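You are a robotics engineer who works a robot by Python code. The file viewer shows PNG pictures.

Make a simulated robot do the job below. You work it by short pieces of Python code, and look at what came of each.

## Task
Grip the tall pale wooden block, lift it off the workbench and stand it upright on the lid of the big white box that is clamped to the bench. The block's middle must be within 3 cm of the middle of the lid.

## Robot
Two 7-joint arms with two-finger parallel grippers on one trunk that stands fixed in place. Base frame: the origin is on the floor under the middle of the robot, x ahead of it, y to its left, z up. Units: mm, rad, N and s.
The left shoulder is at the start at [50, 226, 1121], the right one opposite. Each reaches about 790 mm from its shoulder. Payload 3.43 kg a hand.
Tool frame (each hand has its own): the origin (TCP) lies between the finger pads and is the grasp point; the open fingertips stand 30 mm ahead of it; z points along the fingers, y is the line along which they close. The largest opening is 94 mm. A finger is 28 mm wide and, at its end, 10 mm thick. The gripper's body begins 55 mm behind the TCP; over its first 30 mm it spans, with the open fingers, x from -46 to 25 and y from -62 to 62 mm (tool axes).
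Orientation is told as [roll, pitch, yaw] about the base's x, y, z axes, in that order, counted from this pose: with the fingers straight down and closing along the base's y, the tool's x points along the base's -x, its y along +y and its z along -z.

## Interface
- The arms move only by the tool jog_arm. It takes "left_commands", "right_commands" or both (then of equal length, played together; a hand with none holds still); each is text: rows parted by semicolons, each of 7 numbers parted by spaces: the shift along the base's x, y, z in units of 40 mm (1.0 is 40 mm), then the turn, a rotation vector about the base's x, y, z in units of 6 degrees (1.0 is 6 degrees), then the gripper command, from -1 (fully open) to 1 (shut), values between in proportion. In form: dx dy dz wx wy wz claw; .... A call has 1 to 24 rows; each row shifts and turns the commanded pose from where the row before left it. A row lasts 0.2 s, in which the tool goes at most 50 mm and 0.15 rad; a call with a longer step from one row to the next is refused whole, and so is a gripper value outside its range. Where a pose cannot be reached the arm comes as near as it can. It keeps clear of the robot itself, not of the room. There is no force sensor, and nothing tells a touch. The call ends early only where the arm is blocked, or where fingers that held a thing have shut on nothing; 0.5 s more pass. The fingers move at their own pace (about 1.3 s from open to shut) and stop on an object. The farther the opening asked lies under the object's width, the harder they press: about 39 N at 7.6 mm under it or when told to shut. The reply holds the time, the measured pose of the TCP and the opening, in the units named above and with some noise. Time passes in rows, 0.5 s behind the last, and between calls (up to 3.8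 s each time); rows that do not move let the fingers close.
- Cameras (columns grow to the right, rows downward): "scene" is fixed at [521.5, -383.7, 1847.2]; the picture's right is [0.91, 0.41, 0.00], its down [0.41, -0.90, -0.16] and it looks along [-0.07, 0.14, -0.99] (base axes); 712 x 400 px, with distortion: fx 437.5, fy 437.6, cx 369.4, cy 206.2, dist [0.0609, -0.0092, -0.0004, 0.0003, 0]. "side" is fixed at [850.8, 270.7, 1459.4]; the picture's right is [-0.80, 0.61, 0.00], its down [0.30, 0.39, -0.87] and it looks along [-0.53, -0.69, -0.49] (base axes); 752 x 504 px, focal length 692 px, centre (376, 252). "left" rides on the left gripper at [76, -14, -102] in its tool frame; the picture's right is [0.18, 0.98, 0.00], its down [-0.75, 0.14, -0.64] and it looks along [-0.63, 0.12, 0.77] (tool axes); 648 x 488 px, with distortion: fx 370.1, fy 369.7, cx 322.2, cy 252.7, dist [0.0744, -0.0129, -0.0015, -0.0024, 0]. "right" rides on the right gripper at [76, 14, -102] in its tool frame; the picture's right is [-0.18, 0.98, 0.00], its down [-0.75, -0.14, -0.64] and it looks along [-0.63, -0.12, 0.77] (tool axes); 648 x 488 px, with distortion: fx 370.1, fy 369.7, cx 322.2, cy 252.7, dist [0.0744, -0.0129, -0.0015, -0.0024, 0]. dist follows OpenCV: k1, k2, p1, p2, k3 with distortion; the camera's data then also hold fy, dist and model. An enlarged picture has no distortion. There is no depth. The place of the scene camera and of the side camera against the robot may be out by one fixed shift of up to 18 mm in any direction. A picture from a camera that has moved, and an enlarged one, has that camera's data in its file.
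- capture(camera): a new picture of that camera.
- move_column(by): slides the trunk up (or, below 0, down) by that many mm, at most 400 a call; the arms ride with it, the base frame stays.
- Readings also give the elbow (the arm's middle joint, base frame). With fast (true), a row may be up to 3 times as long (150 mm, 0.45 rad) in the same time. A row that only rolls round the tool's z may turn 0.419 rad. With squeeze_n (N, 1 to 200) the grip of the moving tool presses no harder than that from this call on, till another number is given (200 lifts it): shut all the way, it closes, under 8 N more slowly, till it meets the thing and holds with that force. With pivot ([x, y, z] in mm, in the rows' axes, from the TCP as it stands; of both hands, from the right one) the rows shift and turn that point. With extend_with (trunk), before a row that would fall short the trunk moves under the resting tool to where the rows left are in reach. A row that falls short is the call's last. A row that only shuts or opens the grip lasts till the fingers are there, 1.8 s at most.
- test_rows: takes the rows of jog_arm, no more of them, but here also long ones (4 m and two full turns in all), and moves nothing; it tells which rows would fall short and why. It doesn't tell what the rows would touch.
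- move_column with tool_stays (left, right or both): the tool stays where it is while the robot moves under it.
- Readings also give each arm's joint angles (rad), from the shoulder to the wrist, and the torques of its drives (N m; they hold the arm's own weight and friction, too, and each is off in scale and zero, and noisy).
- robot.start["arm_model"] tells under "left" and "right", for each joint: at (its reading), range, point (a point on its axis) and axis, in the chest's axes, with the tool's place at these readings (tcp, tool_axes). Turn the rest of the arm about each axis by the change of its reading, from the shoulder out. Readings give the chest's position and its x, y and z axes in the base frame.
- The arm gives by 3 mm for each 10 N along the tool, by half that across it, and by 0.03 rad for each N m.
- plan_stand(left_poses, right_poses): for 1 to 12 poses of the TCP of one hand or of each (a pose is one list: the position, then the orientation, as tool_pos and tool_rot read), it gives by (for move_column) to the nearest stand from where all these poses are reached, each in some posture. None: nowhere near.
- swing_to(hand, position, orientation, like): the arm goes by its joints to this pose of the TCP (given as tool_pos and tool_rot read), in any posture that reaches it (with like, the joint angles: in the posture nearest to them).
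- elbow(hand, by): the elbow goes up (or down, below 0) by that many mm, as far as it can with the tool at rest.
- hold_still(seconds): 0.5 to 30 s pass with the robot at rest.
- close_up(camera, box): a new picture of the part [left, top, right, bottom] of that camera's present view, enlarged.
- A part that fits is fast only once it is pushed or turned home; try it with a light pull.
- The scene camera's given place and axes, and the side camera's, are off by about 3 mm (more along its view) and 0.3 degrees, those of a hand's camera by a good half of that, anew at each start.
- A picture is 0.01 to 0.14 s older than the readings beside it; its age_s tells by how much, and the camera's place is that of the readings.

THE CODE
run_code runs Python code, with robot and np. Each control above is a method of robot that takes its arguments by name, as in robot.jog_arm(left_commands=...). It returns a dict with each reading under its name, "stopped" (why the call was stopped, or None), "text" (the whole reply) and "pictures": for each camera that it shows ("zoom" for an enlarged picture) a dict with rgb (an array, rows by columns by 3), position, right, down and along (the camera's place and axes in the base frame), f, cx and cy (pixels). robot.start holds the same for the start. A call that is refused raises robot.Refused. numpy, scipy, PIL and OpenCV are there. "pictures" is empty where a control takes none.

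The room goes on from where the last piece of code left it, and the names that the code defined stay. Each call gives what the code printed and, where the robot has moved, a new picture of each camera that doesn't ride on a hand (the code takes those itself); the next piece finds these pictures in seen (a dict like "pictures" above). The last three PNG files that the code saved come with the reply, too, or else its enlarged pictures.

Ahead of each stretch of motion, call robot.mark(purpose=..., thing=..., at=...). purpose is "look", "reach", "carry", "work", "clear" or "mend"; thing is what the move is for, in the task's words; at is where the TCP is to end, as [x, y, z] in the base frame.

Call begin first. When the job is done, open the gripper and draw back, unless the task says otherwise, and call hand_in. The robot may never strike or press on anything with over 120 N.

Request:
begin()

```text
The code runs in /workdir/runs/start0.
clock: 0.0
left_tool_pos: [408.8, -12.0, 1243.6]
left_tool_rot: [-0.001, 0.0, 0.001]
left_grip_width: 94.1
left_joint angles: [2.201, 0.063, -1.417, 1.082, -1.061, 2.002, -1.957]
left_joint torques: [10.85, 2.33, 4.87, -1.77, -0.09, 0.03, 0.01]
left_elbow: [292.1, 225.4, 1303.2]
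right_tool_pos: [250.7, -325.5, 1226.1]
right_tool_rot: [0.0, -0.001, 0.0]
right_grip_width: 94.1
right_joint angles: [0.213, 2.136, 0.543, 1.943, -0.702, 1.957, -2.487]
right_joint torques: [4.74, 5.85, 3.33, -3.91, -0.03, -0.01, -0.02]
right_elbow: [32.0, -474.8, 1290.6]
trunk travel left (down, up): [-148.0, 118.0]
chest position: [-0.0, -1.1, 1120.1]
chest axes: [[1.0, 0.0, 0.0], [0.0, 1.0, 0.0], [0.0, 0.0, 1.0]]
at 0 s; pictures: scene, side
```

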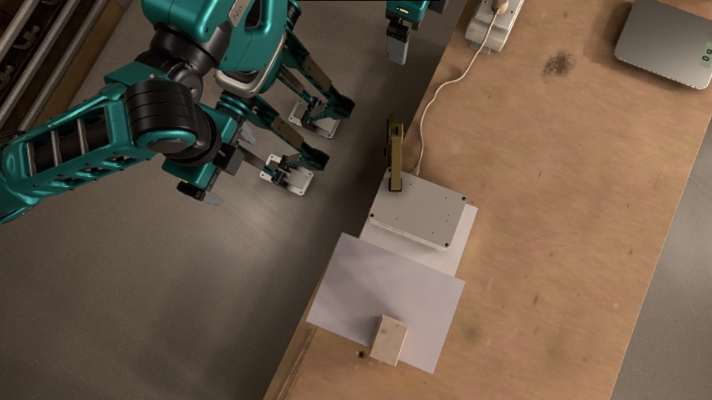

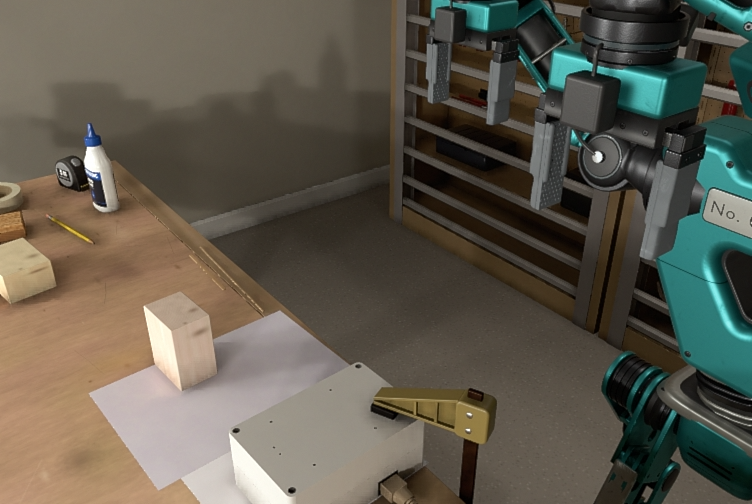

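```python
from PIL import Image
import cv2
print(robot.start.keys())
for k,v in robot.start['pictures'].items():
    print(k,{a:b for a,b in v.items() if a!='rgb'})
print(robot.start['arm_model'])
z1=robot.close_up(camera='scene',box=[330,290,450,390])['pictures']['zoom']
z2=robot.close_up(camera='side',box=[110,270,260,410])['pictures']['zoom']
for z in (z1,z2): print(z['rgb'].shape,{a:b for a,b in z.items() if a!='rgb'})
Image.fromarray(z1['rgb']).save('z1.png');Image.fromarray(z2['rgb']).save('z2.png')
```

```text
dict_keys(['stopped', 'text', 'clock', 'left_tool_pos', 'left_tool_rot', 'left_grip_width', 'left_joint angles', 'left_joint torques', 'left_elbow', 'right_tool_pos', 'right_tool_rot', 'right_grip_width', 'right_joint angles', 'right_joint torques', 'right_elbow', 'trunk travel left (down, up)', 'chest position', 'chest axes', 'pictures', 'arm_model'])
scene {'position': array([ 521.5, -383.7, 1847.2]), 'right': array([0.9102, 0.4141, 0.    ]), 'down': array([ 0.4088, -0.8987, -0.1591]), 'along': array([-0.0659,  0.1448, -0.9873]), 'f': 437.5, 'cx': 369.4, 'cy': 206.2, 'fy': 437.6, 'dist': array([ 0.0609, -0.0092, -0.0004,  0.0003,  0.    ]), 'model': 'radial', 'age_s': 0.051}
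right {'position': array([ 172. , -311.3, 1328.9]), 'right': array([ 1.845e-01,  9.828e-01, -5.000e-04]), 'down': array([ 0.7532, -0.1411,  0.6425]), 'along': array([ 0.6314, -0.119 , -0.7663]), 'f': 370.1, 'cx': 322.2, 'cy': 252.7, 'fy': 369.7, 'dist': array([ 0.0744, -0.0129, -0.0015, -0.0024,  0.    ]), 'model': 'radial', 'age_s': 0.027}
left {'position': array([ 335.1,  -25.8, 1346. ]), 'right': array([-1.843e-01,  9.829e-01,  4.000e-04]), 'down': array([0.7535, 0.1409, 0.6421]), 'along': array([ 0.6311,  0.1186, -0.7666]), 'f': 370.1, 'cx': 322.2, 'cy': 252.7, 'fy': 369.7, 'dist': array([ 0.0744, -0.0129, -0.0015, -0.0024,  0.    ]), 'model': 'radial', 'age_s': 0.021}
side {'position': array([ 850.8,  270.7, 1459.4]), 'right': array([-0.7957,  0.6057,  0.    ]), 'down': array([ 0.2973,  0.3906, -0.8712]), 'along': array([-0.5277, -0.6932, -0.4909]), 'f': 692.4, 'cx': 376.0, 'cy': 252.0, 'age_s': 0.04}
{'left': {'at': [2.20051, 0.06196, -1.41651, 1.08176, -1.06081, 2.00119, -1.95704], 'range': [[-1.15192, 2.96706], [-0.40143, 2.56563], [-2.56563, 2.56563], [0.03491, 2.51327], [-2.86234, 2.86234], [-2.00713, 2.00713], [-3.00197, 3.00197]], 'point': [[50.0, 161.2, 0.0], [50.0, 225.6, 0.0], [123.5, 231.3, 53.6], [294.2, 224.7, 181.8], [341.1, 155.9, 229.9], [409.6, -12.3, 313.4], [409.7, -12.3, 258.4]], 'axis': [[0.0, -1.0, 0.0], [-0.5889, 0.0, 0.8082], [-0.8067, -0.0619, -0.5877], [0.5896, -0.1534, -0.793], [-0.3428, 0.8415, -0.4176], [0.9261, 0.3772, 0.0], [-0.0002, 0.0003, 1.0]], 'slides': [False, False, False, False, False, False, False], 'tcp': [409.7, -12.4, 123.4], 'tool_axes': [[-1.0, -0.0006, -0.0002], [-0.0006, 1.0, -0.0003], [0.0002, -0.0003, -1.0]]}, 'right': {'at': [0.2131, 2.13576, 0.54262, 1.9422, -0.70162, 1.95617, -2.48762], 'range': [[-1.15192, 2.96706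], [-0.40143, 2.56563], [-2.56563, 2.56563], [0.03491, 2.51327], [-2.86234, 2.86234], [-2.00713, 2.00713], [-3.00197, 3.00197]], 'point': [[50.0, -161.2, 0.0], [50.0, -225.6, 0.0], [39.7, -302.6, 47.7], [30.5, -476.7, 171.1], [103.0, -437.3, 220.7], [249.9, -324.6, 295.8], [249.9, -324.6, 240.8]], 'axis': [[0.0, -1.0, 0.0], [-0.9774, 0.0, -0.2114], [-0.1132, -0.8446, 0.5233], [-0.6576, 0.4585, 0.5978], [0.7351, 0.5641, 0.376], [-0.6086, 0.7935, -0.0005], [0.0004, -0.0003, -1.0]], 'slides': [False, False, False, False, False, False, False], 'tcp': [250.0, -324.6, 105.8], 'tool_axes': [[-1.0, -0.0004, -0.0004], [-0.0004, 1.0, -0.0003], [0.0004, -0.0003, -1.0]]}}
(398, 712, 3) {'position': array([ 521.5, -383.7, 1847.2]), 'right': array([0.9102, 0.4141, 0.    ]), 'down': array([ 0.4088, -0.8987, -0.1591]), 'along': array([-0.0659,  0.1448, -0.9873]), 'f': 1767.0, 'cx': 273.2, 'cy': -337.3, 'age_s': 0.051}
(504, 752, 3) {'position': array([ 850.8,  270.7, 1459.4]), 'right': array([-0.7957,  0.6057,  0.    ]), 'down': array([ 0.2973,  0.3906, -0.8712]), 'along': array([-0.5277, -0.6932, -0.4909]), 'f': 2492.5, 'cx': 1063.6, 'cy': -64.8, 'age_s': 0.04}
at 0 s; pictures: z1.png, z2.png
```

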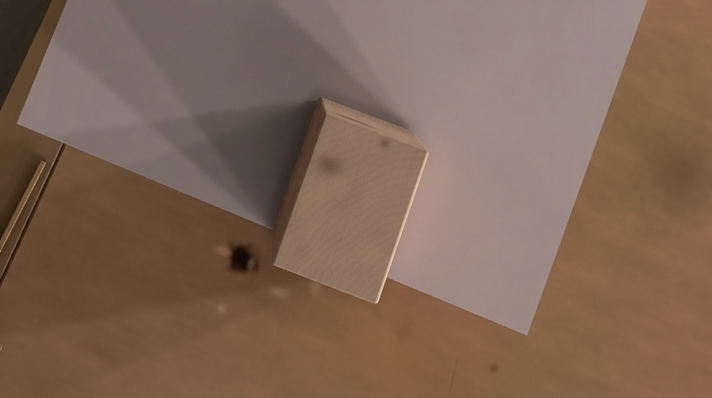

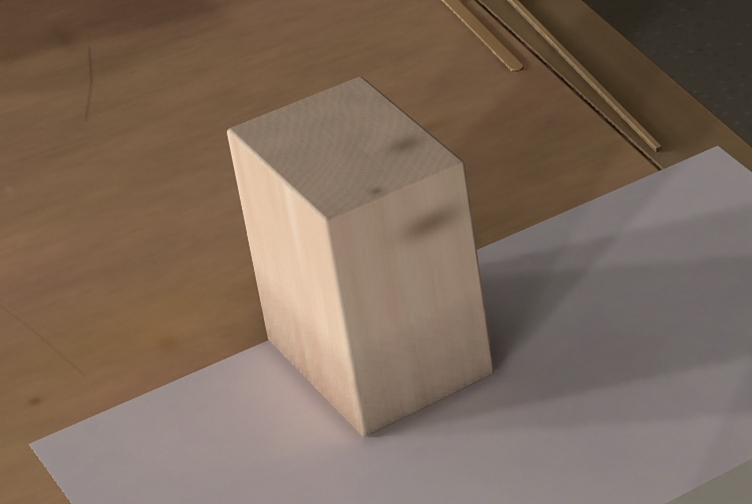

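```python
z3=robot.close_up(camera='scene',box=[340,140,500,270])['pictures']['zoom']
z4=robot.close_up(camera='side',box=[210,340,510,504])['pictures']['zoom']
for z in (z3,z4): print(z['rgb'].shape,{a:b for a,b in z.items() if a!='rgb'})
Image.fromarray(z3['rgb']).save('z3.png');Image.fromarray(z4['rgb']).save('z4.png')
Image.fromarray(np.hstack([robot.start['pictures']['left']['rgb'],robot.start['pictures']['right']['rgb']])).save('h.png')
```

```text
(398, 712, 3) {'position': array([ 521.5, -383.7, 1847.2]), 'right': array([0.9102, 0.4141, 0.    ]), 'down': array([ 0.4088, -0.8987, -0.1591]), 'along': array([-0.0659,  0.1448, -0.9873]), 'f': 1340.1, 'cx': 202.0, 'cy': 202.4, 'age_s': 0.051}
(504, 752, 3) {'position': array([ 850.8,  270.7, 1459.4]), 'right': array([-0.7957,  0.6057,  0.    ]), 'down': array([ 0.2973,  0.3906, -0.8712]), 'along': array([-0.5277, -0.6932, -0.4909]), 'f': 1735.5, 'cx': 416.1, 'cy': -127.7, 'age_s': 0.04}
at 0 s; pictures: z3.png, z4.png, h.png
```

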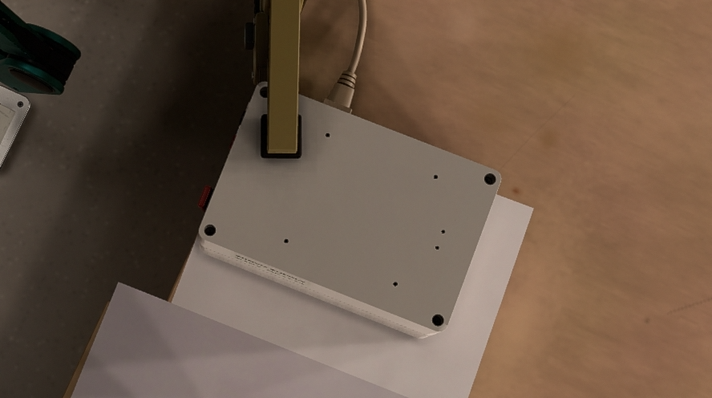

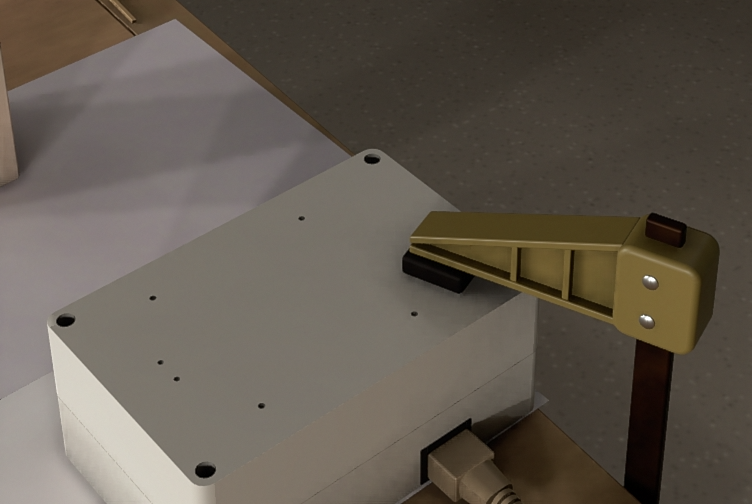

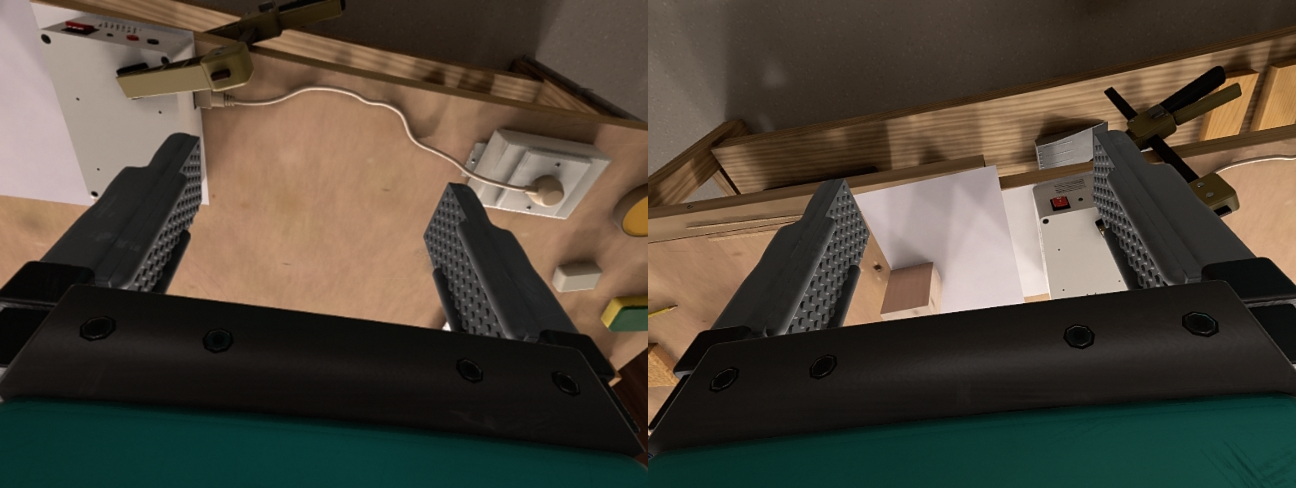

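```python
def ray(p,uv):
    if 'dist' in p and p.get('dist') is not None:
        K=np.array([[p['f'],0,p['cx']],[0,p.get('fy',p['f']),p['cy']],[0,0,1]])
        x,y=cv2.undistortPoints(np.array([[uv]],float),K,np.array(p['dist']))[0,0]
    else:
        x=(uv[0]-p['cx'])/p['f'];y=(uv[1]-p['cy'])/p['f']
    d=p['right']*x+p['down']*y+p['along']
    return np.array(p['position'],float),d/np.linalg.norm(d)
def tri(*rs):
    A=np.zeros((3,3));b=np.zeros(3)
    for o,d in rs:
        M=np.eye(3)-np.outer(d,d);A+=M;b+=M@o
    X=np.linalg.solve(A,b)
    return X,[round(float(np.linalg.norm(np.cross(X-o,d))),1) for o,d in rs]
def onz(p,uv,z):
    o,d=ray(p,uv);return o+d*(z-o[2])/d[2]
def proj(p,X):
    v=np.array(X,float)-p['position'];x=v@p['right']/(v@p['along']);y=v@p['down']/(v@p['along'])
    if p.get('dist') is not None:
        k1,k2,p1,p2,k3=p['dist'];r2=x*x+y*y;s=1+k1*r2+k2*r2*r2
        x,y=x*s+2*p1*x*y+p2*(r2+2*x*x),y*s+p1*(r2+2*y*y)+2*p2*x*y
    return np.array([p['f']*x+p['cx'],p.get('fy',p['f'])*y+p['cy']])
np.set_printoptions(precision=1,suppress=True)
for n,a,b in [('A',(326,111),(464,163)),('B',(428,152),(329,218)),('C',(378,303),(228,130)),('D',(274,263),(361,77)),('Ab',(321,98),(493,372)),('Bb',(412,134),(366,436)),('paper1',(527,334),(29,444)),('paper2',(17,123),(718,146))]:
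    print(n,*tri(ray(z1,a),ray(z2,b)))
for n,a,b in [('s--',(210,230),(372,158.5)),('s+-',(438,320),(65,320)),('s++',(490,179),(205,469.5)),('h1',(286,241),(301,218)),('h2',(327.5,135),(414,314)),('h3',(395,284),(152.5,298)),('h4',(435.5,177),(261.5,406)),('clamptip1',(268,152),(431,212)),('clamptip2',(296,152),(411,238))]:
    print(n,*tri(ray(z3,a),ray(z4,b)))
z5=robot.close_up(camera='left',box=[20,0,260,210])['pictures']['zoom']
z6=robot.close_up(camera='right',box=[210,150,490,330])['pictures']['zoom']
for z in (z5,z6): print(z['rgb'].shape,{a:b for a,b in z.items() if a!='rgb'})
Image.fromarray(z5['rgb']).save('z5.png');Image.fromarray(z6['rgb']).save('z6.png')
```

```text
A [ 576.9 -444.9  951.7] [1.4, 1.4]
B [ 629.7 -441.6  952.6] [2.2, 2.2]
C [ 636.5 -516.9  951.6] [1.9, 1.9]
D [ 583.1 -520.9  951.7] [1.6, 1.6]
Ab [ 577.2 -446.1  855.9] [1.8, 1.8]
Bb [ 629.9 -442.9  854.4] [2.2, 2.2]
paper1 [ 728.5 -513.1  854.2] [1.7, 1.7]
paper2 [ 432.  -527.1  854.6] [1.5, 1.5]
s-- [ 472.1 -264.1  933.2] [1.6, 1.6]
s+- [ 638.9 -256.2  932.9] [1.7, 1.7]
s++ [ 633.7 -151.2  933. ] [1.8, 1.8]
h1 [ 522.8 -249.4  932.9] [1.6, 1.6]
h2 [ 519.  -169.2  932.8] [1.6, 1.6]
h3 [ 602.6 -245.6  932.5] [1.7, 1.7]
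h4 [ 598.8 -165.4  932.6] [1.8, 1.8]
clamptip1 [ 486.3 -200.7  950.5] [2.2, 2.2]
clamptip2 [ 503.6 -192.7  950.3] [2.3, 2.3]
(488, 648, 3) {'position': array([ 335.1,  -25.8, 1346. ]), 'right': array([-0.2,  1. ,  0. ]), 'down': array([0.8, 0.1, 0.6]), 'along': array([ 0.6,  0.1, -0.8]), 'f': 885.6, 'cx': 740.5, 'cy': 584.5, 'age_s': 0.021}
(488, 648, 3) {'position': array([ 172. , -311.3, 1328.9]), 'right': array([ 0.2,  1. , -0. ]), 'down': array([ 0.8, -0.1,  0.6]), 'along': array([ 0.6, -0.1, -0.8]), 'f': 865.5, 'cx': 260.0, 'cy': 272.8, 'age_s': 0.027}
at 0 s; pictures: z5.png, z6.png
```

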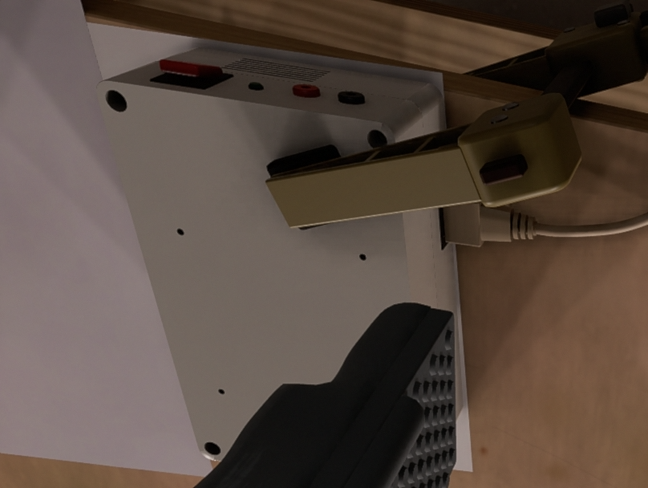

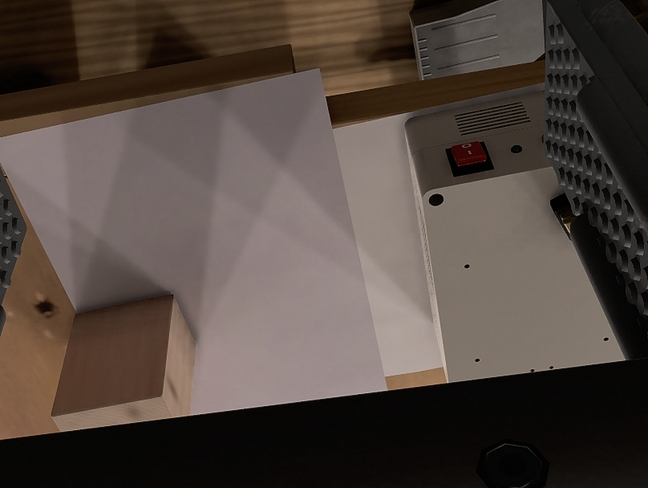

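```python
pts={'s--':((210,230),(372,158.5),(116,100),(436,199.5)),'h1':((286,241),(301,218),(180,231.5),(467,266)),'h3':((395,284),(152.5,298),(221,391),(477.3,360))}
for n,(a,b,c,d) in pts.items():
    F,_=tri(ray(z3,a),ray(z4,b));H,e=tri(ray(z5,c),ray(z6,d));print(n,F,H,e,H-F)
from scipy.optimize import least_squares
obs=[((472.1,-264.1,933.2),z5,(116,100)),((472.1,-264.1,933.2),z6,(436,199.5)),((522.8,-249.4,932.9),z5,(180,231.5)),((522.8,-249.4,932.9),z6,(467,266)),((602.6,-245.6,932.5),z5,(221,391)),((602.6,-245.6,932.5),z6,(477.3,360)),((519,-169.2,932.8),z5,(362.5,257)),((638.9,-256.2,932.9),z5,(212,448)),((598.8,-165.4,932.6),z6,(605.5,339)),
((576.9,-444.9,951.7),z6,(162,397)),((583.1,-520.9,951.7),z6,(51,415)),((577.2,-446.1,855),z6,(172,294))]
r=least_squares(lambda s:np.concatenate([proj(p,np.array(X)+s)-uv for X,p,uv in obs]),np.zeros(3))
print(r.x,r.fun.reshape(-1,2))
```

```text
s-- [ 472.1 -264.1  933.2] [ 464.  -266.5  932.9] [0.0, 0.0] [-8.1 -2.5 -0.3]
h1 [ 522.8 -249.4  932.9] [ 515.3 -251.3  933.6] [0.2, 0.2] [-7.5 -1.9  0.7]
h3 [ 602.6 -245.6  932.5] [ 595.7 -247.5  934.5] [0.1, 0.1] [-6.9 -1.9  1.9]
[-7.9 -2.2  2. ] [[-2.2  2.2]
 [ 1.1  2.8]
 [-2.  -0.2]
 [-0.2  1.3]
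 [-0.9 -1.7]
 [-0.5 -0.8]
 [-2.4 -1.4]
 [-0.5 -1.2]
 [-1.  -0.1]
 [ 4.3 -3.7]
 [ 5.3 -1. ]
 [ 3.9  0. ]]
at 0 s; pictures: none, as the robot has not moved
```

```python
from scipy.spatial.transform import Rotation as Rot
SH=np.array([-8,-2.5,1.])
for n,a,b in [('bar top',(668,222),(505,172)),('jaw root',(640,218),(458,146))]:
    o,d=ray(z4,a);print(n,*tri((o+SH,d),ray(z5,b)))
print('pad',onz(z3,(301,158),941)+SH,onz(z3,(301,115),941)+SH,onz(z3,(262,157),941)+SH)
def RR(rpy): return Rot.from_euler('xyz',rpy)
def toolz(rpy): return RR(rpy).apply([0,0,-1.])
def rows_from(P,Rs,g):
    out=[]
    for i in range(1,len(P)):
        d=(P[i]-P[i-1])/40; w=np.degrees((Rs[i]*Rs[i-1].inv()).as_rotvec())/6
        out.append(' '.join('%.4f'%v for v in [*d,*w,g]))
    return '; '.join(out)
def ease(n):
    t=np.linspace(0,1,n+1);return (1-np.cos(np.pi*t))/2
def bez(C,s):
    C=[np.array(c,float) for c in C]
    from math import comb
    t=np.linspace(0,1,400)[:,None];n=len(C)-1
    B=sum(comb(n,k)*t**k*(1-t)**(n-k)*C[k] for k in range(n+1))
    L=np.r_[0,np.cumsum(np.linalg.norm(np.diff(B,axis=0),axis=1))];L/=L[-1]
    return np.stack([np.interp(s,L,B[:,j]) for j in range(3)],1)
def path(C,r0,r1,n,g):
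    s=ease(n);P=bez(C,s);w=(RR(r1)*RR(r0).inv()).as_rotvec()
    return rows_from(P,[Rot.from_rotvec(w*k)*RR(r0) for k in s],g),P
p0=np.array(robot.start['right_tool_pos']);r0=np.array(robot.start['right_tool_rot'])
G=np.array([598.5,-484.5,927]);
for pit in (0,-15,-22,-30):
    rg=np.radians([0,pit,4.6]);pre=G-95*toolz(rg)
    P=[p0,pre,G,G+[0,0,115],np.array([545,-210,1042.]),np.array([545,-210,1005.]),np.array([545,-210,1005.])-110*toolz(rg)]
    t=robot.test_rows(right_commands=rows_from(P,[RR(r0)]+[RR(rg)]*6,-1));print(pit,t['text'])
z7=robot.close_up(camera='side',box=[0,180,240,400])['pictures']['zoom']
```

```text
bar top [ 441.6  -93.5 1002. ] [0.5, 0.5]
jaw root [ 438.8 -112.3  990.3] [0.4, 0.4]
pad [ 502.2 -196.9  942. ] [ 490.  -169.1  942. ] [ 477.5 -207.4  942. ]
0 right hand would fall short: row 1, 2, 3, 4, 5, 6 (row 1: joint 1, 7 at its end (1 is at the shoulder); short by 122.0 mm and 0.035 rad; another posture of the arm reaches the last pose; with extend_with the robot looks for a place from which the rows are in reach)
-15 right hand would fall short: row 1, 2, 3, 4 (row 1: joint 1, 7 at its end (1 is at the shoulder); short by 82.0 mm and 0.052 rad; another posture of the arm reaches the last pose; with extend_with the robot looks for a place from which the rows are in reach)
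-22 right hand would fall short: row 1, 2, 3, 4 (row 1: joint 1, 7 at its end (1 is at the shoulder); short by 58.0 mm and 0.052 rad; another posture of the arm reaches the last pose; with extend_with the robot looks for a place from which the rows are in reach)
-30 right hand would fall short: row 1, 2, 3 (row 1: joint 1, 7 at its end (1 is at the shoulder); short by 35.0 mm and 0.052 rad; another posture of the arm reaches the last pose; with extend_with the robot looks for a place from which the rows are in reach)
at 0 s; pictures: scene, side, 012_zoom.png
```

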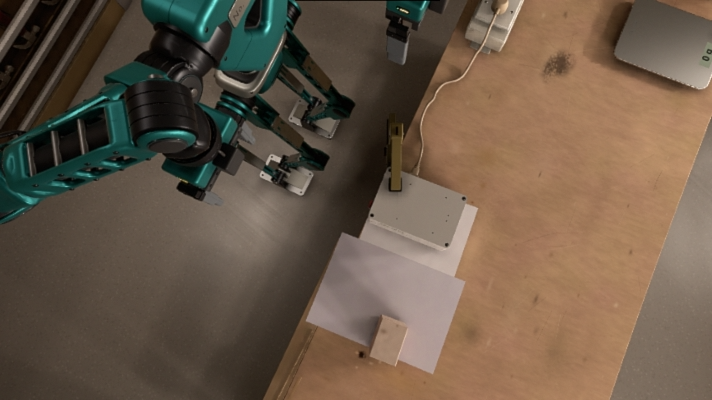

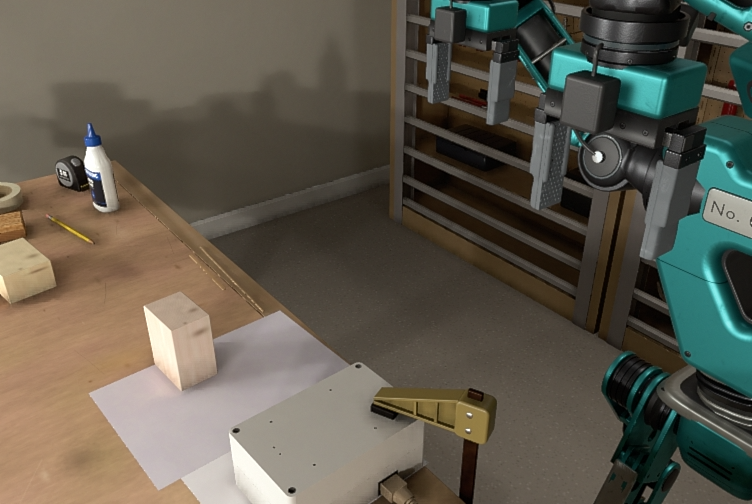

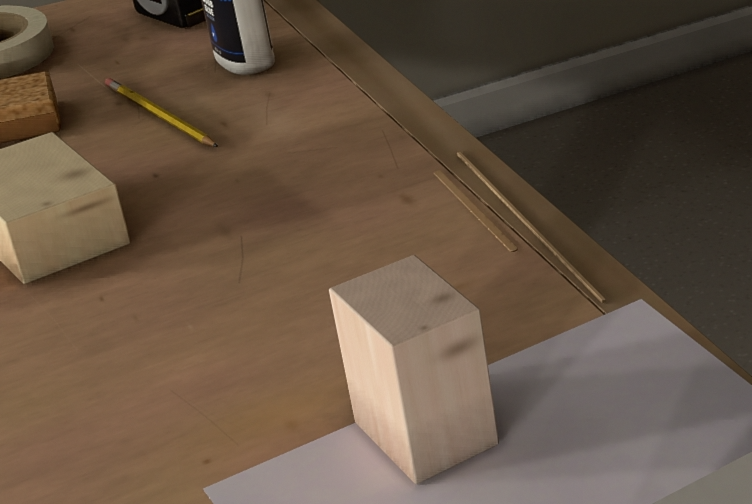

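```python
np.set_printoptions(precision=2,suppress=True,linewidth=160)
M=robot.start['arm_model']['right'];ch=np.array(robot.start['chest position'])
q0=np.array(M['at']);lim=np.array(M['range']);PT=np.array(M['point']);AX=np.array(M['axis']);AX/=np.linalg.norm(AX,axis=1)[:,None]
R0=np.diag([-1.,1,-1])
def fk(q,ch=ch):
    R=np.eye(3);t=np.zeros(3);J=[]
    for i in range(7):
        J.append(R@PT[i]+t+ch)
        Ri=Rot.from_rotvec(AX[i]*(q[i]-q0[i])).as_matrix()
        t=t+R@(PT[i]-Ri@PT[i]);R=R@Ri
    return R@np.array(M['tcp'])+t+ch,R@np.array(M['tool_axes']).T,np.array(J)
def ik(p,rpy,qs,w=0.5,ch=ch):
    Rt=RR(rpy).as_matrix()@R0
    def f(q):
        a,R,_=fk(q,ch);return np.r_[a-p,300*Rot.from_matrix(R@Rt.T).as_rotvec(),w*(q-qs)]
    r=least_squares(f,np.clip(qs,lim[:,0]+.03,lim[:,1]-.03),bounds=(lim[:,0]+.02,lim[:,1]-.02))
    return r.x,np.linalg.norm(r.fun[:6])
rng=np.random.default_rng(0)
for pit in (-22,-30,-40):
    rg=np.radians([0,pit,4.6])
    for nm,p in (('pre',G-80*toolz(rg)),('G',G),('lift',G+[-15,50,105]),('put',np.array([545,-210,1005.]))):
        q,e=ik(p,rg,q0);J=fk(q)[2];print(pit,nm,q,round(e,1),'elbow',J[3],'wristdist',np.linalg.norm(J[5]-J[1]).round())
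for pit in (-30,-35,-40,-45):
    rg=np.radians([0,pit,4.6]);pre=G-90*toolz(rg)
    P=[p0,pre,G,G+[-10,20,105],np.array([545,-210,1035.]),np.array([545,-210,1005.]),np.array([545,-210,1005.])-110*toolz(rg)]
    t=robot.test_rows(right_commands=rows_from(P,[RR(r0)]+[RR(rg)]*6,-1));print(pit,t['text'])
```

```text
-22 pre [-1.13  2.03  1.1   1.31 -1.47  1.15 -2.98] 31.1 elbow [ 190.   -491.29 1175.79] wristdist 498.0
-22 G [-1.13  2.17  0.77  1.24 -1.31  0.85 -2.98] 39.2 elbow [ 221.9  -469.51 1184.89] wristdist 509.0
-22 lift [-1.13  2.14  1.17  1.25 -1.41  1.23 -2.98] 10.7 elbow [ 215.47 -472.82 1189.04] wristdist 508.0
-22 put [-0.85  2.55  0.73  1.68 -1.28  0.9  -2.35] 0.0 elbow [ 254.66 -386.17 1279.44] wristdist 429.0
-30 pre [-1.13  1.92  1.11  1.42 -1.52  1.02 -2.98] 20.1 elbow [ 163.65 -505.82 1163.52] wristdist 479.0
-30 G [-1.13  2.11  0.77  1.29 -1.36  0.7  -2.98] 28.4 elbow [ 208.3  -480.15 1178.5 ] wristdist 501.0
-30 lift [-1.13  2.06  1.17  1.34 -1.45  1.09 -2.98] 1.0 elbow [ 197.5  -486.07 1180.72] wristdist 494.0
-30 put [-0.78  2.55  0.64  1.8  -1.46  0.74 -2.17] 0.0 elbow [ 243.02 -387.41 1292.21] wristdist 403.0
-40 pre [-1.06  1.8   1.    1.55 -1.57  0.8  -2.98] 9.8 elbow [ 130.57 -518.55 1152.35] wristdist 456.0
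-40 G [-1.13  2.04  0.75  1.35 -1.41  0.5  -2.98] 16.9 elbow [ 192.15 -491.18 1170.59] wristdist 491.0
-40 lift [-0.72  2.14  0.5   1.48 -1.22  0.64 -2.98] 0.0 elbow [ 175.22 -478.24 1237.37] wristdist 469.0
-40 put [-0.85  2.42  0.74  1.92 -1.88  0.76 -1.89] 0.0 elbow [ 237.55 -418.19 1264.54] wristdist 375.0
-30 right hand would fall short: row 1, 2, 3 (row 1: joint 1, 7 at its end (1 is at the shoulder); short by 35.0 mm and 0.052 rad; another posture of the arm reaches the last pose; with extend_with the robot looks for a place from which the rows are in reach)
-35 right hand would fall short: row 1, 2, 3 (row 1: joint 1, 7 at its end (1 is at the shoulder); short by 24.0 mm and 0.035 rad; another posture of the arm reaches the last pose; with extend_with the robot looks for a place from which the rows are in reach)
-40 right hand would fall short: row 1, 2, 3 (row 1: joint 7 at its end (1 is at the shoulder); short by 12.0 mm and 0.017 rad; another posture of the arm reaches the last pose; with extend_with the robot looks for a place from which the rows are in reach)
-45 right hand would fall short: row 2, 3 (row 2: joint 1, 7 at its end (1 is at the shoulder); short by 45.0 mm and 0.017 rad; another posture of the arm reaches the last pose; with extend_with the robot looks for a place from which the rows are in reach)
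at 0 s; pictures: scene, side
```

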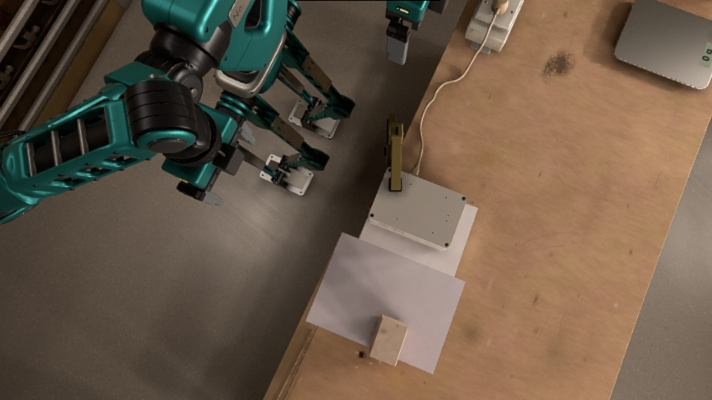

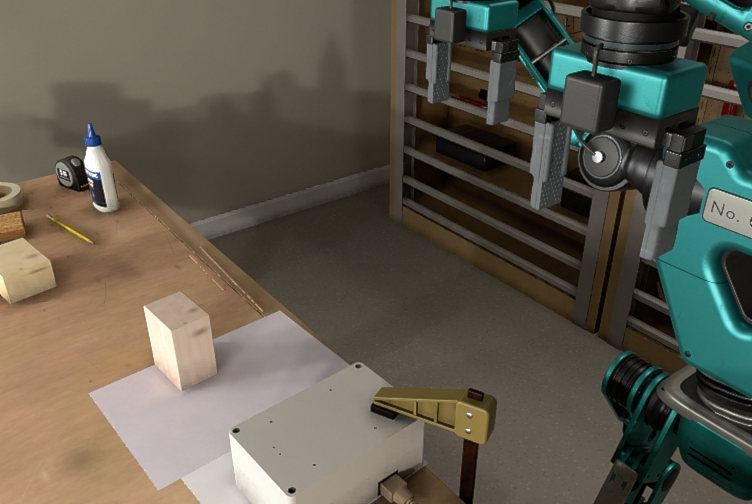

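```python
for pit in (-20,-25,-30,-35):
    rg=np.radians([0,pit,-85.4]);q=q0.copy();q[6]+=1
    for nm,p in (('pre',G-85*toolz(rg)),('G',G),('lift0',G+[0,0,50]),('lift',G+[-15,50,105]),('put',np.array([545,-210,1005.]))):
        q,e=ik(p,rg,q);J=fk(q)[2];print(pit,nm,q,round(e,1),'elbow',J[3],'wristdist',np.linalg.norm(J[5]-J[1]).round())
    pre=G-85*toolz(rg)
    for yw in (-87.3,-45,2.7):
        rp=np.radians([0,pit,yw])
        P=[p0,pre,G,G+[0,0,50],G+[-10,30,105],np.array([545,-210,1035.]),np.array([545,-210,1005.]),np.array([545,-210,1005.])+[0,0,120]]
        t=robot.test_rows(right_commands=rows_from(P,[RR(r0)]+[RR(rg)]*4+[RR(rp)]*3,-1));print(pit,yw,t['text'])
```

```text
-20 pre [-1.13  2.55  0.74  0.84 -1.27  1.41 -1.56] 6.1 elbow [ 290.72 -386.17 1216.69] wristdist 562.0
-20 G [-1.13  2.55  0.42  0.95 -1.08  1.11 -1.55] 24.8 elbow [ 289.52 -390.46 1212.39] wristdist 550.0
-20 lift0 [-1.13  2.55  0.56  0.83 -1.14  1.27 -1.61] 13.3 elbow [ 290.18 -388.52 1214.07] wristdist 563.0
-20 lift [-1.07  2.55  0.77  0.91 -1.29  1.48 -1.51] 0.0 elbow [ 284.75 -385.76 1231.  ] wristdist 555.0
-20 put [-1.13  2.55  1.15  1.52 -1.46  1.59 -0.82] 43.7 elbow [ 290.36 -382.19 1223.81] wristdist 460.0
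-20 -87.3 right hand would fall short: row 2, 3, 5, 6, 7 (row 2: joint 1, 2 at its end (1 is at the shoulder); short by 75.0 mm and 0.0 rad; another posture of the arm reaches the last pose; with extend_with the robot looks for a place from which the rows are in reach)
-20 -45 right hand would fall short: row 2, 3, 7 (row 2: joint 1, 2 at its end (1 is at the shoulder); short by 75.0 mm and 0.0 rad; another posture of the arm reaches the last pose; with extend_with the robot looks for a place from which the rows are in reach)
-20 2.7 right hand would fall short: row 2, 3 (row 2: joint 1, 2 at its end (1 is at the shoulder); short by 75.0 mm and 0.0 rad; another posture of the arm reaches the last pose; with extend_with the robot looks for a place from which the rows are in reach)
-25 pre [-1.13  2.55  0.76  0.92 -1.38  1.41 -1.47] 5.9 elbow [ 290.76 -385.86 1217.09] wristdist 554.0
-25 G [-1.13  2.55  0.45  1.   -1.21  1.12 -1.46] 24.7 elbow [ 289.67 -390.07 1212.7 ] wristdist 544.0
-25 lift0 [-1.13  2.55  0.58  0.88 -1.26  1.28 -1.53] 12.4 elbow [ 290.28 -388.17 1214.42] wristdist 558.0
-25 lift [-1.08  2.55  0.79  0.96 -1.4   1.49 -1.44] 0.0 elbow [ 285.19 -385.5  1230.44] wristdist 549.0
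-25 put [-1.13  2.55  1.15  1.56 -1.52  1.64 -0.79] 52.7 elbow [ 290.36 -382.18 1223.84] wristdist 453.0
-25 -87.3 right hand would fall short: row 2, 3, 5, 6, 7 (row 2: joint 1, 2 at its end (1 is at the shoulder); short by 74.0 mm and 0.0 rad; another posture of the arm reaches the last pose; with extend_with the robot looks for a place from which the rows are in reach)
-25 -45 right hand would fall short: row 2, 3, 6, 7 (row 2: joint 1, 2 at its end (1 is at the shoulder); short by 74.0 mm and 0.0 rad; another posture of the arm reaches the last pose; with extend_with the robot looks for a place from which the rows are in reach)
-25 2.7 right hand would fall short: row 2, 3 (row 2: joint 1, 2 at its end (1 is at the shoulder); short by 74.0 mm and 0.0 rad; another posture of the arm reaches the last pose; with extend_with the robot looks for a place from which the rows are in reach)
-30 pre [-1.13  2.55  0.77  0.99 -1.49  1.42 -1.37] 7.6 elbow [ 290.78 -385.7  1217.31] wristdist 545.0
-30 G [-1.13  2.55  0.47  1.04 -1.33  1.13 -1.37] 25.9 elbow [ 289.78 -389.78 1212.94] wristdist 538.0
-30 lift0 [-1.13  2.55  0.6   0.93 -1.38  1.28 -1.45] 12.5 elbow [ 290.35 -387.93 1214.67] wristdist 552.0
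-30 lift [-1.09  2.55  0.82  1.   -1.51  1.51 -1.38] 0.0 elbow [ 286.44 -385.18 1228.2 ] wristdist 543.0
-30 put [-1.13  2.55  1.15  1.6  -1.58  1.68 -0.77] 61.9 elbow [ 290.36 -382.19 1223.81] wristdist 446.0
-30 -87.3 right hand would fall short: row 2, 3, 5, 6, 7 (row 2: joint 1, 2 at its end (1 is at the shoulder); short by 85.0 mm and 0.0 rad; another posture of the arm reaches the last pose; with extend_with the robot looks for a place from which the rows are in reach)
-30 -45 right hand would fall short: row 2, 3, 6, 7 (row 2: joint 1, 2 at its end (1 is at the shoulder); short by 85.0 mm and 0.0 rad; another posture of the arm reaches the last pose; with extend_with the robot looks for a place from which the rows are in reach)
-30 2.7 right hand would fall short: row 2, 3 (row 2: joint 1, 2 at its end (1 is at the shoulder); short by 85.0 mm and 0.0 rad; another posture of the arm reaches the last pose; with extend_with the robot looks for a place from which the rows are in reach)
-35 pre [-1.13  2.55  0.78  1.07 -1.59  1.44 -1.29] 11.1 elbow [ 290.79 -385.64 1217.39] wristdist 534.0
-35 G [-1.13  2.55  0.48  1.09 -1.45  1.15 -1.28] 28.2 elbow [ 289.85 -389.57 1213.12] wristdist 532.0
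-35 lift0 [-1.13  2.55  0.61  0.99 -1.49  1.3  -1.38] 13.6 elbow [ 290.39 -387.78 1214.82] wristdist 546.0
-35 lift [-1.11  2.55  0.85  1.04 -1.61  1.54 -1.33] 0.0 elbow [ 288.38 -384.83 1224.38] wristdist 538.0
-35 put [-1.13  2.55  1.14  1.63 -1.63  1.72 -0.75] 71.3 elbow [ 290.38 -382.21 1223.73] wristdist 440.0
-35 -87.3 right hand would fall short: row 1, 2, 3, 5, 6, 7 (row 1: joint 1, 2 at its end (1 is at the shoulder); short by 5.0 mm and 0.017 rad; another posture of the arm reaches the last pose; with extend_with the robot looks for a place from which the rows are in reach)
-35 -45 right hand would fall short: row 1, 2, 3, 5, 6, 7 (row 1: joint 1, 2 at its end (1 is at the shoulder); short by 5.0 mm and 0.017 rad; another posture of the arm reaches the last pose; with extend_with the robot looks for a place from which the rows are in reach)
-35 2.7 right hand would fall short: row 1, 2, 3 (row 1: joint 1, 2 at its end (1 is at the shoulder); short by 5.0 mm and 0.017 rad; another posture of the arm reaches the last pose; with extend_with the robot looks for a place from which the rows are in reach)
at 0 s; pictures: scene, side
```

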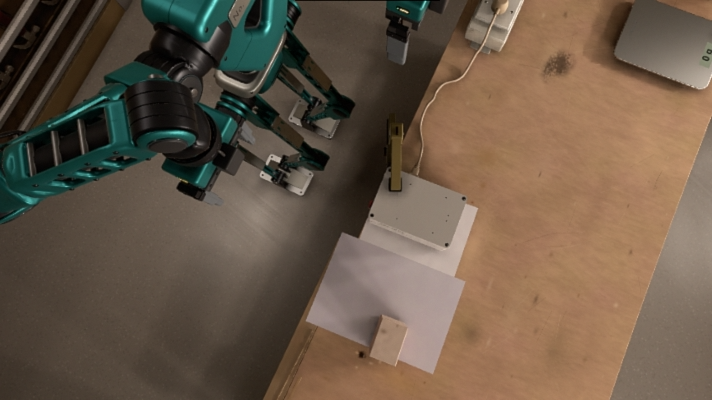

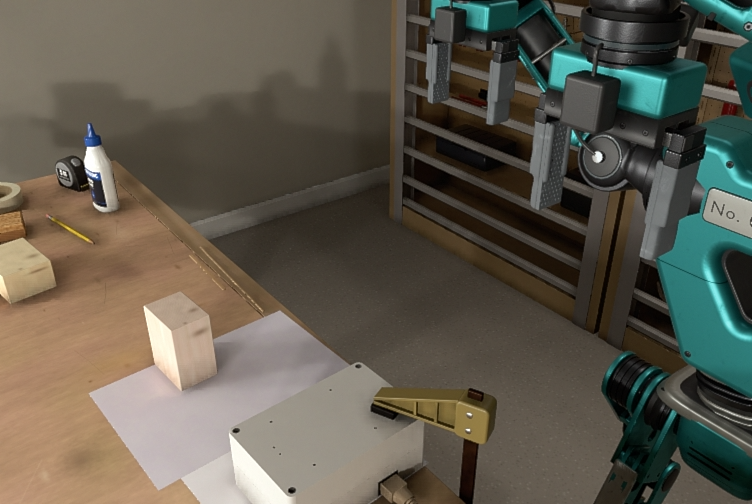

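```python
import time
def rodr(a,t):
    K=np.array([[0,-a[2],a[1]],[a[2],0,-a[0]],[-a[1],a[0],0]]);return np.eye(3)+np.sin(t)*K+(1-np.cos(t))*K@K
TCP=np.array(M['tcp']);TA=np.array(M['tool_axes']).T
def fk(q,ch=ch,jac=False):
    R=np.eye(3);t=np.zeros(3);J=[];A=[]
    for i in range(7):
        J.append(R@PT[i]+t+ch);A.append(R@AX[i]);Ri=rodr(AX[i],q[i]-q0[i])
        t=t+R@(PT[i]-Ri@PT[i]);R=R@Ri
    p=R@TCP+t+ch;J=np.array(J)
    if jac: A=np.array(A);return p,R@TA,np.vstack([np.cross(A,p-J).T,300*A.T])
    return p,R@TA,J
def ik2(p,rpy,qs,ch=ch,m=0.08,w=0.5):
    Rt=RR(rpy).as_matrix()@R0
    def f(q):
        a,R,_=fk(q,ch);return np.r_[a-p,300*Rot.from_matrix(R@Rt.T).as_rotvec(),w*(q-qs)]
    r=least_squares(f,np.clip(qs,lim[:,0]+m+.01,lim[:,1]-m-.01),jac=lambda q:np.vstack([fk(q,ch,True)[2],w*np.eye(7)]),bounds=(lim[:,0]+m,lim[:,1]-m),max_nfev=60)
    return r.x,np.linalg.norm(r.fun[:6])
PUT=np.array([545,-210,1005.])
t0=time.time()
for yw,pit in ((4.6,-25),(-85.4,-20),(-175.4,25)):
    rg=np.radians([0,pit,yw]);pre=G-85*toolz(rg);res=[]
    for k in range(50):
        q,e=ik2(pre,rg,rng.uniform(lim[:,0],lim[:,1]))
        if e<1:
            T=np.array([fk(q0+(q-q0)*s)[0] for s in np.linspace(0,1,21)])
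            res.append((np.linalg.norm(q-q0),q,np.linalg.norm(np.diff(T,axis=0),axis=1).sum(),T[:,2].min()))
    res.sort(key=lambda a:a[0]);print('yaw',yw,len(res))
    for d,q,L,zm in res[:14:2]:
        q1,e1=ik2(G,rg,q);q2,e2=ik2(PUT,rg,q1)
        print('  ',round(d,2),q,'len',round(L),'zmin',round(zm),'elbow',fk(q)[2][3].round(),round(e1,1),round(e2,1))
    print(robot.plan_stand(right_poses=[[*map(float,p),*map(float,rg)] for p in (pre,G,PUT)])['text'])
print(time.time()-t0)
for dz in (-60,-100,-140):
  for yw,pit in ((4.6,-25),(4.6,-35),(-85.4,-20),(-85.4,-30)):
    rg=np.radians([0,pit,yw]);q=q0.copy();out=[]
    for p in (G-85*toolz(rg),G,G+[-15,50,105],PUT):
        q,e=ik2(p,rg,q,ch+[0,0,dz],m=0.05);out.append(round(e,1))
    print(dz,yw,pit,out)
```

```text
yaw 4.6 31
   4.72 [ 1.73 -0.05  1.62  1.23 -1.32 -1.45 -1.28] len 1739 zmin 983 elbow [ 351. -231. 1169.] 0.0 77.0
   4.78 [ 2.07  0.06  2.15  1.23 -1.84 -1.09 -1.27] len 1961 zmin 926 elbow [ 321. -261. 1255.] 0.0 77.0
   4.91 [-1.07  2.04  1.    1.23  1.83 -1.1  -0.03] len 956 zmin 1004 elbow [ 188. -491. 1183.] 0.0 0.0
   4.94 [ 2.26  0.23  2.49  1.23 -2.28 -0.86 -1.12] len 2118 zmin 870 elbow [ 287. -307. 1293.] 0.0 77.0
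   5.05 [ 1.09  0.98 -0.53  1.23  1.1  -1.6  -0.08] len 1009 zmin 1004 elbow [ 216. -473. 1053.] 0.0 0.0
   5.1 [ 1.18  1.04 -0.72  1.23  1.22 -1.53 -0.05] len 978 zmin 1004 elbow [ 208. -482. 1071.] 0.0 0.0
   5.36 [ 1.57  1.15 -1.37  1.23  1.51 -1.32 -0.01] len 890 zmin 1004 elbow [ 193. -496. 1124.] 0.0 0.0
by: 0.0
yaw -85.4 33
   3.35 [ 1.37  0.53 -0.62  0.77 -2.73  1.92 -1.81] len 622 zmin 983 elbow [ 315. -371. 1083.] 0.0 0.0
   3.5 [ 1.67  0.67 -1.51  0.77 -1.96  1.71 -1.6 ] len 580 zmin 957 elbow [ 299. -400. 1145.] 0.0 0.0
   3.7 [ 1.77 -0.08  1.77  0.77  1.04  1.35 -2.3 ] len 1416 zmin 967 elbow [ 349. -222. 1176.] 0.0 68.9
   3.76 [ 1.49 -0.03  1.04  0.77  1.76  1.63 -2.35] len 1239 zmin 998 elbow [ 354. -234. 1107.] 0.0 68.7
   3.79 [ 1.84  0.65 -1.97  0.77 -1.6   1.57 -1.57] len 597 zmin 934 elbow [ 296. -395. 1181.] 0.0 0.0
   4.01 [ 1.94  0.6  -2.26  0.77 -1.37  1.47 -1.58] len 625 zmin 915 elbow [ 297. -385. 1202.] 0.0 0.0
   4.3 [ 1.3   0.28  0.09  0.77  2.78  1.92 -2.1 ] len 1143 zmin 1007 elbow [ 336. -312. 1060.] 0.0 68.7
by: None
yaw -175.4 34
   2.75 [-0.71  2.49 -0.04  1.23 -0.28  0.72 -0.48] len 448 zmin 1004 elbow [ 223. -413. 1288.] 0.0 0.0
   3.0 [-0.96  2.08  0.81  1.23 -1.21  1.03 -0.05] len 446 zmin 1004 elbow [ 189. -486. 1200.] 0.0 0.0
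   3.09 [-1.07  2.04  1.    1.23 -1.31  1.1  -0.03] len 449 zmin 1004 elbow [ 188. -491. 1183.] 0.0 0.0
   3.51 [ 1.26  1.08 -0.88  1.23 -1.84  1.47 -0.03] len 477 zmin 1004 elbow [ 203. -488. 1085.] 0.0 0.0
   3.97 [ 1.72  1.15 -1.61  1.23 -1.54  1.25 -0.  ] len 467 zmin 1001 elbow [ 190. -496. 1141.] 0.0 0.0
   4.1 [ 1.83 -0.04  1.77  1.23  1.68  1.35 -1.29] len 1445 zmin 936 elbow [ 345. -234. 1195.] 0.0 76.9
   4.18 [ 1.46 -0.01  1.21  1.23  2.22  1.71 -1.15] len 1282 zmin 977 elbow [ 353. -242. 1095.] 0.0 39.7
by: 0.0
3.101963996887207
-60 4.6 -25 [np.float64(36.0), np.float64(39.8), np.float64(17.1), np.float64(0.0)]
-60 4.6 -35 [np.float64(23.1), np.float64(27.0), np.float64(5.1), np.float64(0.0)]
-60 -85.4 -20 [np.float64(11.4), np.float64(18.1), np.float64(3.7), np.float64(51.3)]
-60 -85.4 -30 [np.float64(10.6), np.float64(17.6), np.float64(3.3), np.float64(68.1)]
-100 4.6 -25 [np.float64(40.4), np.float64(42.2), np.float64(22.3), np.float64(0.0)]
-100 4.6 -35 [np.float64(26.8), np.float64(29.6), np.float64(9.7), np.float64(0.0)]
-100 -85.4 -20 [np.float64(15.7), np.float64(14.2), np.float64(10.6), np.float64(54.7)]
-100 -85.4 -30 [np.float64(12.7), np.float64(12.1), np.float64(8.6), np.float64(70.4)]
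-140 4.6 -25 [np.float64(46.0), np.float64(45.9), np.float64(29.2), np.float64(0.0)]
-140 4.6 -35 [np.float64(31.2), np.float64(33.2), np.float64(15.7), np.float64(0.0)]
-140 -85.4 -20 [np.float64(23.9), np.float64(14.5), np.float64(21.4), np.float64(61.9)]
-140 -85.4 -30 [np.float64(18.8), np.float64(10.9), np.float64(18.0), np.float64(77.1)]
at 0 s; pictures: scene, side
```

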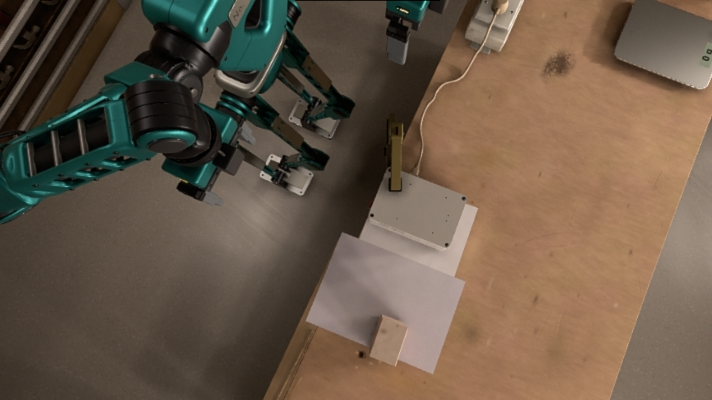

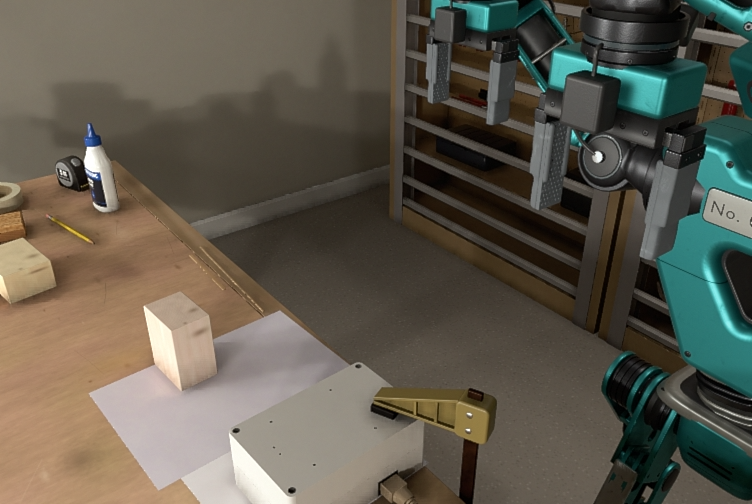

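```python
rg=np.radians([0,25,-175.4]);pre=G-90*toolz(rg)
P=[p0,(p0+pre)/2,pre,G,G+[0,0,50],G+[-10,30,110],PUT+[0,0,35],PUT,PUT-120*toolz(rg)]
t=robot.test_rows(right_commands=rows_from(P,[RR(r0),RR(np.radians([-12,0,-88]))]+[RR(rg)]*7,-1));print(t['text'])
ql,e=ik2(pre,rg,np.array([-0.85,2.25,0.5,1.23,-0.9,0.9,-0.2]));print(pre,ql,e)
for s in np.linspace(0,1,9):
    p,R,J=fk(q0+(ql-q0)*s);print(p.round(),R[:,2],'cam',(p+R@[76,14,-102]).round(),'elbow',J[3].round())
```

```text
every row is in reach
[ 560.59 -487.55 1008.57] [-0.78  2.2   0.44  1.24 -0.94  0.9  -0.14] 0.00032036033899247293
[ 250. -326. 1226.] [ 0. -0. -1.] cam [ 174. -312. 1328.] elbow [  30. -478. 1291.]
[ 298. -326. 1215.] [ 0.03  0.1  -0.99] cam [ 229. -296. 1318.] elbow [  52. -477. 1294.]
[ 346. -332. 1199.] [ 0.08  0.17 -0.98] cam [ 292. -288. 1306.] elbow [  74. -475. 1294.]
[ 393. -344. 1178.] [ 0.14  0.22 -0.97] cam [ 360. -293. 1290.] elbow [  95. -474. 1292.]
[ 438. -363. 1151.] [ 0.2   0.23 -0.95] cam [ 428. -313. 1268.] elbow [ 117. -473. 1286.]
[ 478. -387. 1119.] [ 0.26  0.22 -0.94] cam [ 488. -346. 1240.] elbow [ 138. -472. 1278.]
[ 512. -416. 1084.] [ 0.32  0.18 -0.93] cam [ 537. -392. 1207.] elbow [ 157. -470. 1268.]
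[ 540. -450. 1047.] [ 0.38  0.12 -0.92] cam [ 571. -444. 1171.] elbow [ 176. -469. 1254.]
[ 561. -488. 1009.] [ 0.42  0.03 -0.91] cam [ 587. -499. 1133.] elbow [ 193. -468. 1239.]
at 0 s; pictures: scene, side
```

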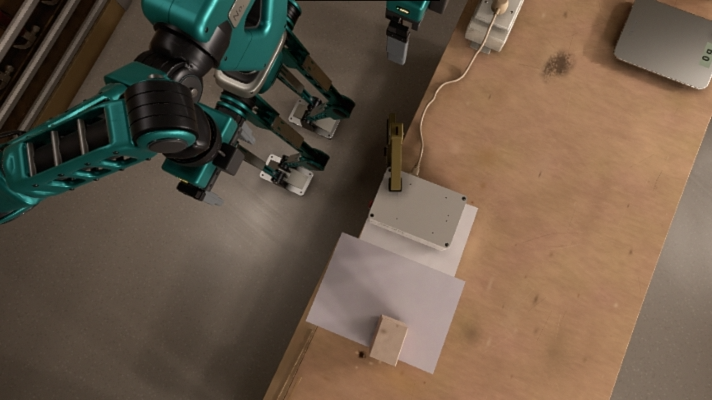

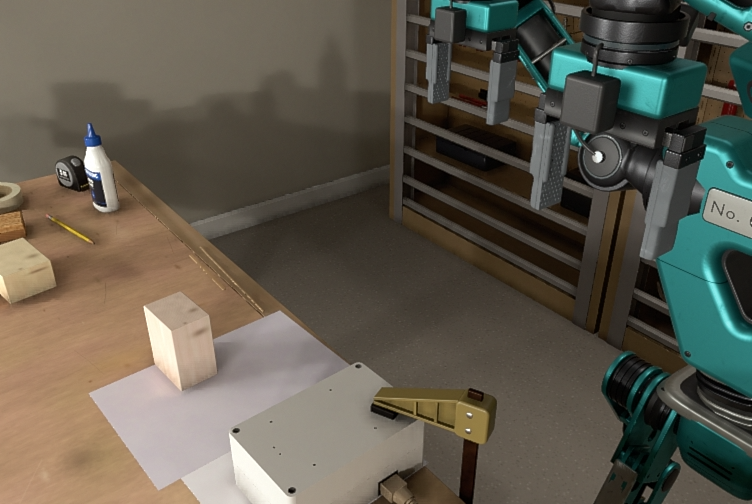

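```python
n=24
v=np.r_[0.3,0.6,0.85,np.ones(18),0.85,0.6,0.3];sr=np.r_[0,np.cumsum(v)]/v.sum()
w=(RR(rg)*RR(r0).inv()).as_rotvec();print(w,np.linalg.norm(w)/v.sum())
P=bez([p0,[480,-420,1150],pre],ease(n))
rows=rows_from(P,[Rot.from_rotvec(w*k)*RR(r0) for k in sr],-1)
t=robot.test_rows(right_commands=rows);print(t['text'])
if 'every row is in reach' in t['text'] and w[2]<0:
    robot.mark(purpose='reach',thing='tall pale wooden block',at=[float(x) for x in G])
    r=robot.jog_arm(right_commands=rows);print(r['text'])
    h=robot.capture(camera='right')['pictures']['right']
    top=np.array([[576.9,-444.9,952],[629.7,-441.6,952],[636.5,-516.9,952],[583.1,-520.9,952]])+SH
    print([proj(h,X) for X in top])
    Image.fromarray(h['rgb']).resize((1296,976),Image.LANCZOS).save('h.png')
```

```text
[ 0.66  0.03 -2.99] 0.14247536166839816
every row is in reach
clock: 5.3
left_tool_pos: [408.8, -12.0, 1243.6]
left_tool_rot: [-0.001, 0.0, 0.001]
left_grip_width: 94.1
left_joint angles: [2.201, 0.063, -1.417, 1.082, -1.061, 2.002, -1.957]
left_joint torques: [10.9, 1.91, 5.24, -1.53, -0.14, 0.02, -0.03]
left_elbow: [292.1, 225.4, 1303.2]
right_tool_pos: [561.4, -485.5, 1009.0]
right_tool_rot: [0.002, 0.438, -3.058]
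right_grip_width: 94.1
right_joint angles: [-0.7, 2.391, 0.086, 1.237, -0.517, 0.759, -0.351]
right_joint torques: [16.42, 6.27, 3.59, -4.88, 0.1, -0.29, -0.06]
right_elbow: [207.7, -433.0, 1280.4]
right joints allow a turn about the tool's z of: [3.491, -2.967]
trunk travel left (down, up): [-148.0, 118.0]
chest position: [-0.0, -1.1, 1120.1]
chest axes: [[1.0, 0.0, 0.0], [0.0, 1.0, 0.0], [0.0, 0.0, 1.0]]
[array([245.07, 195.12]), array([220.18,  75.88]), array([390.56,  39.19]), array([402.53, 169.34])]
at 5 s; pictures: scene, side, h.png
```

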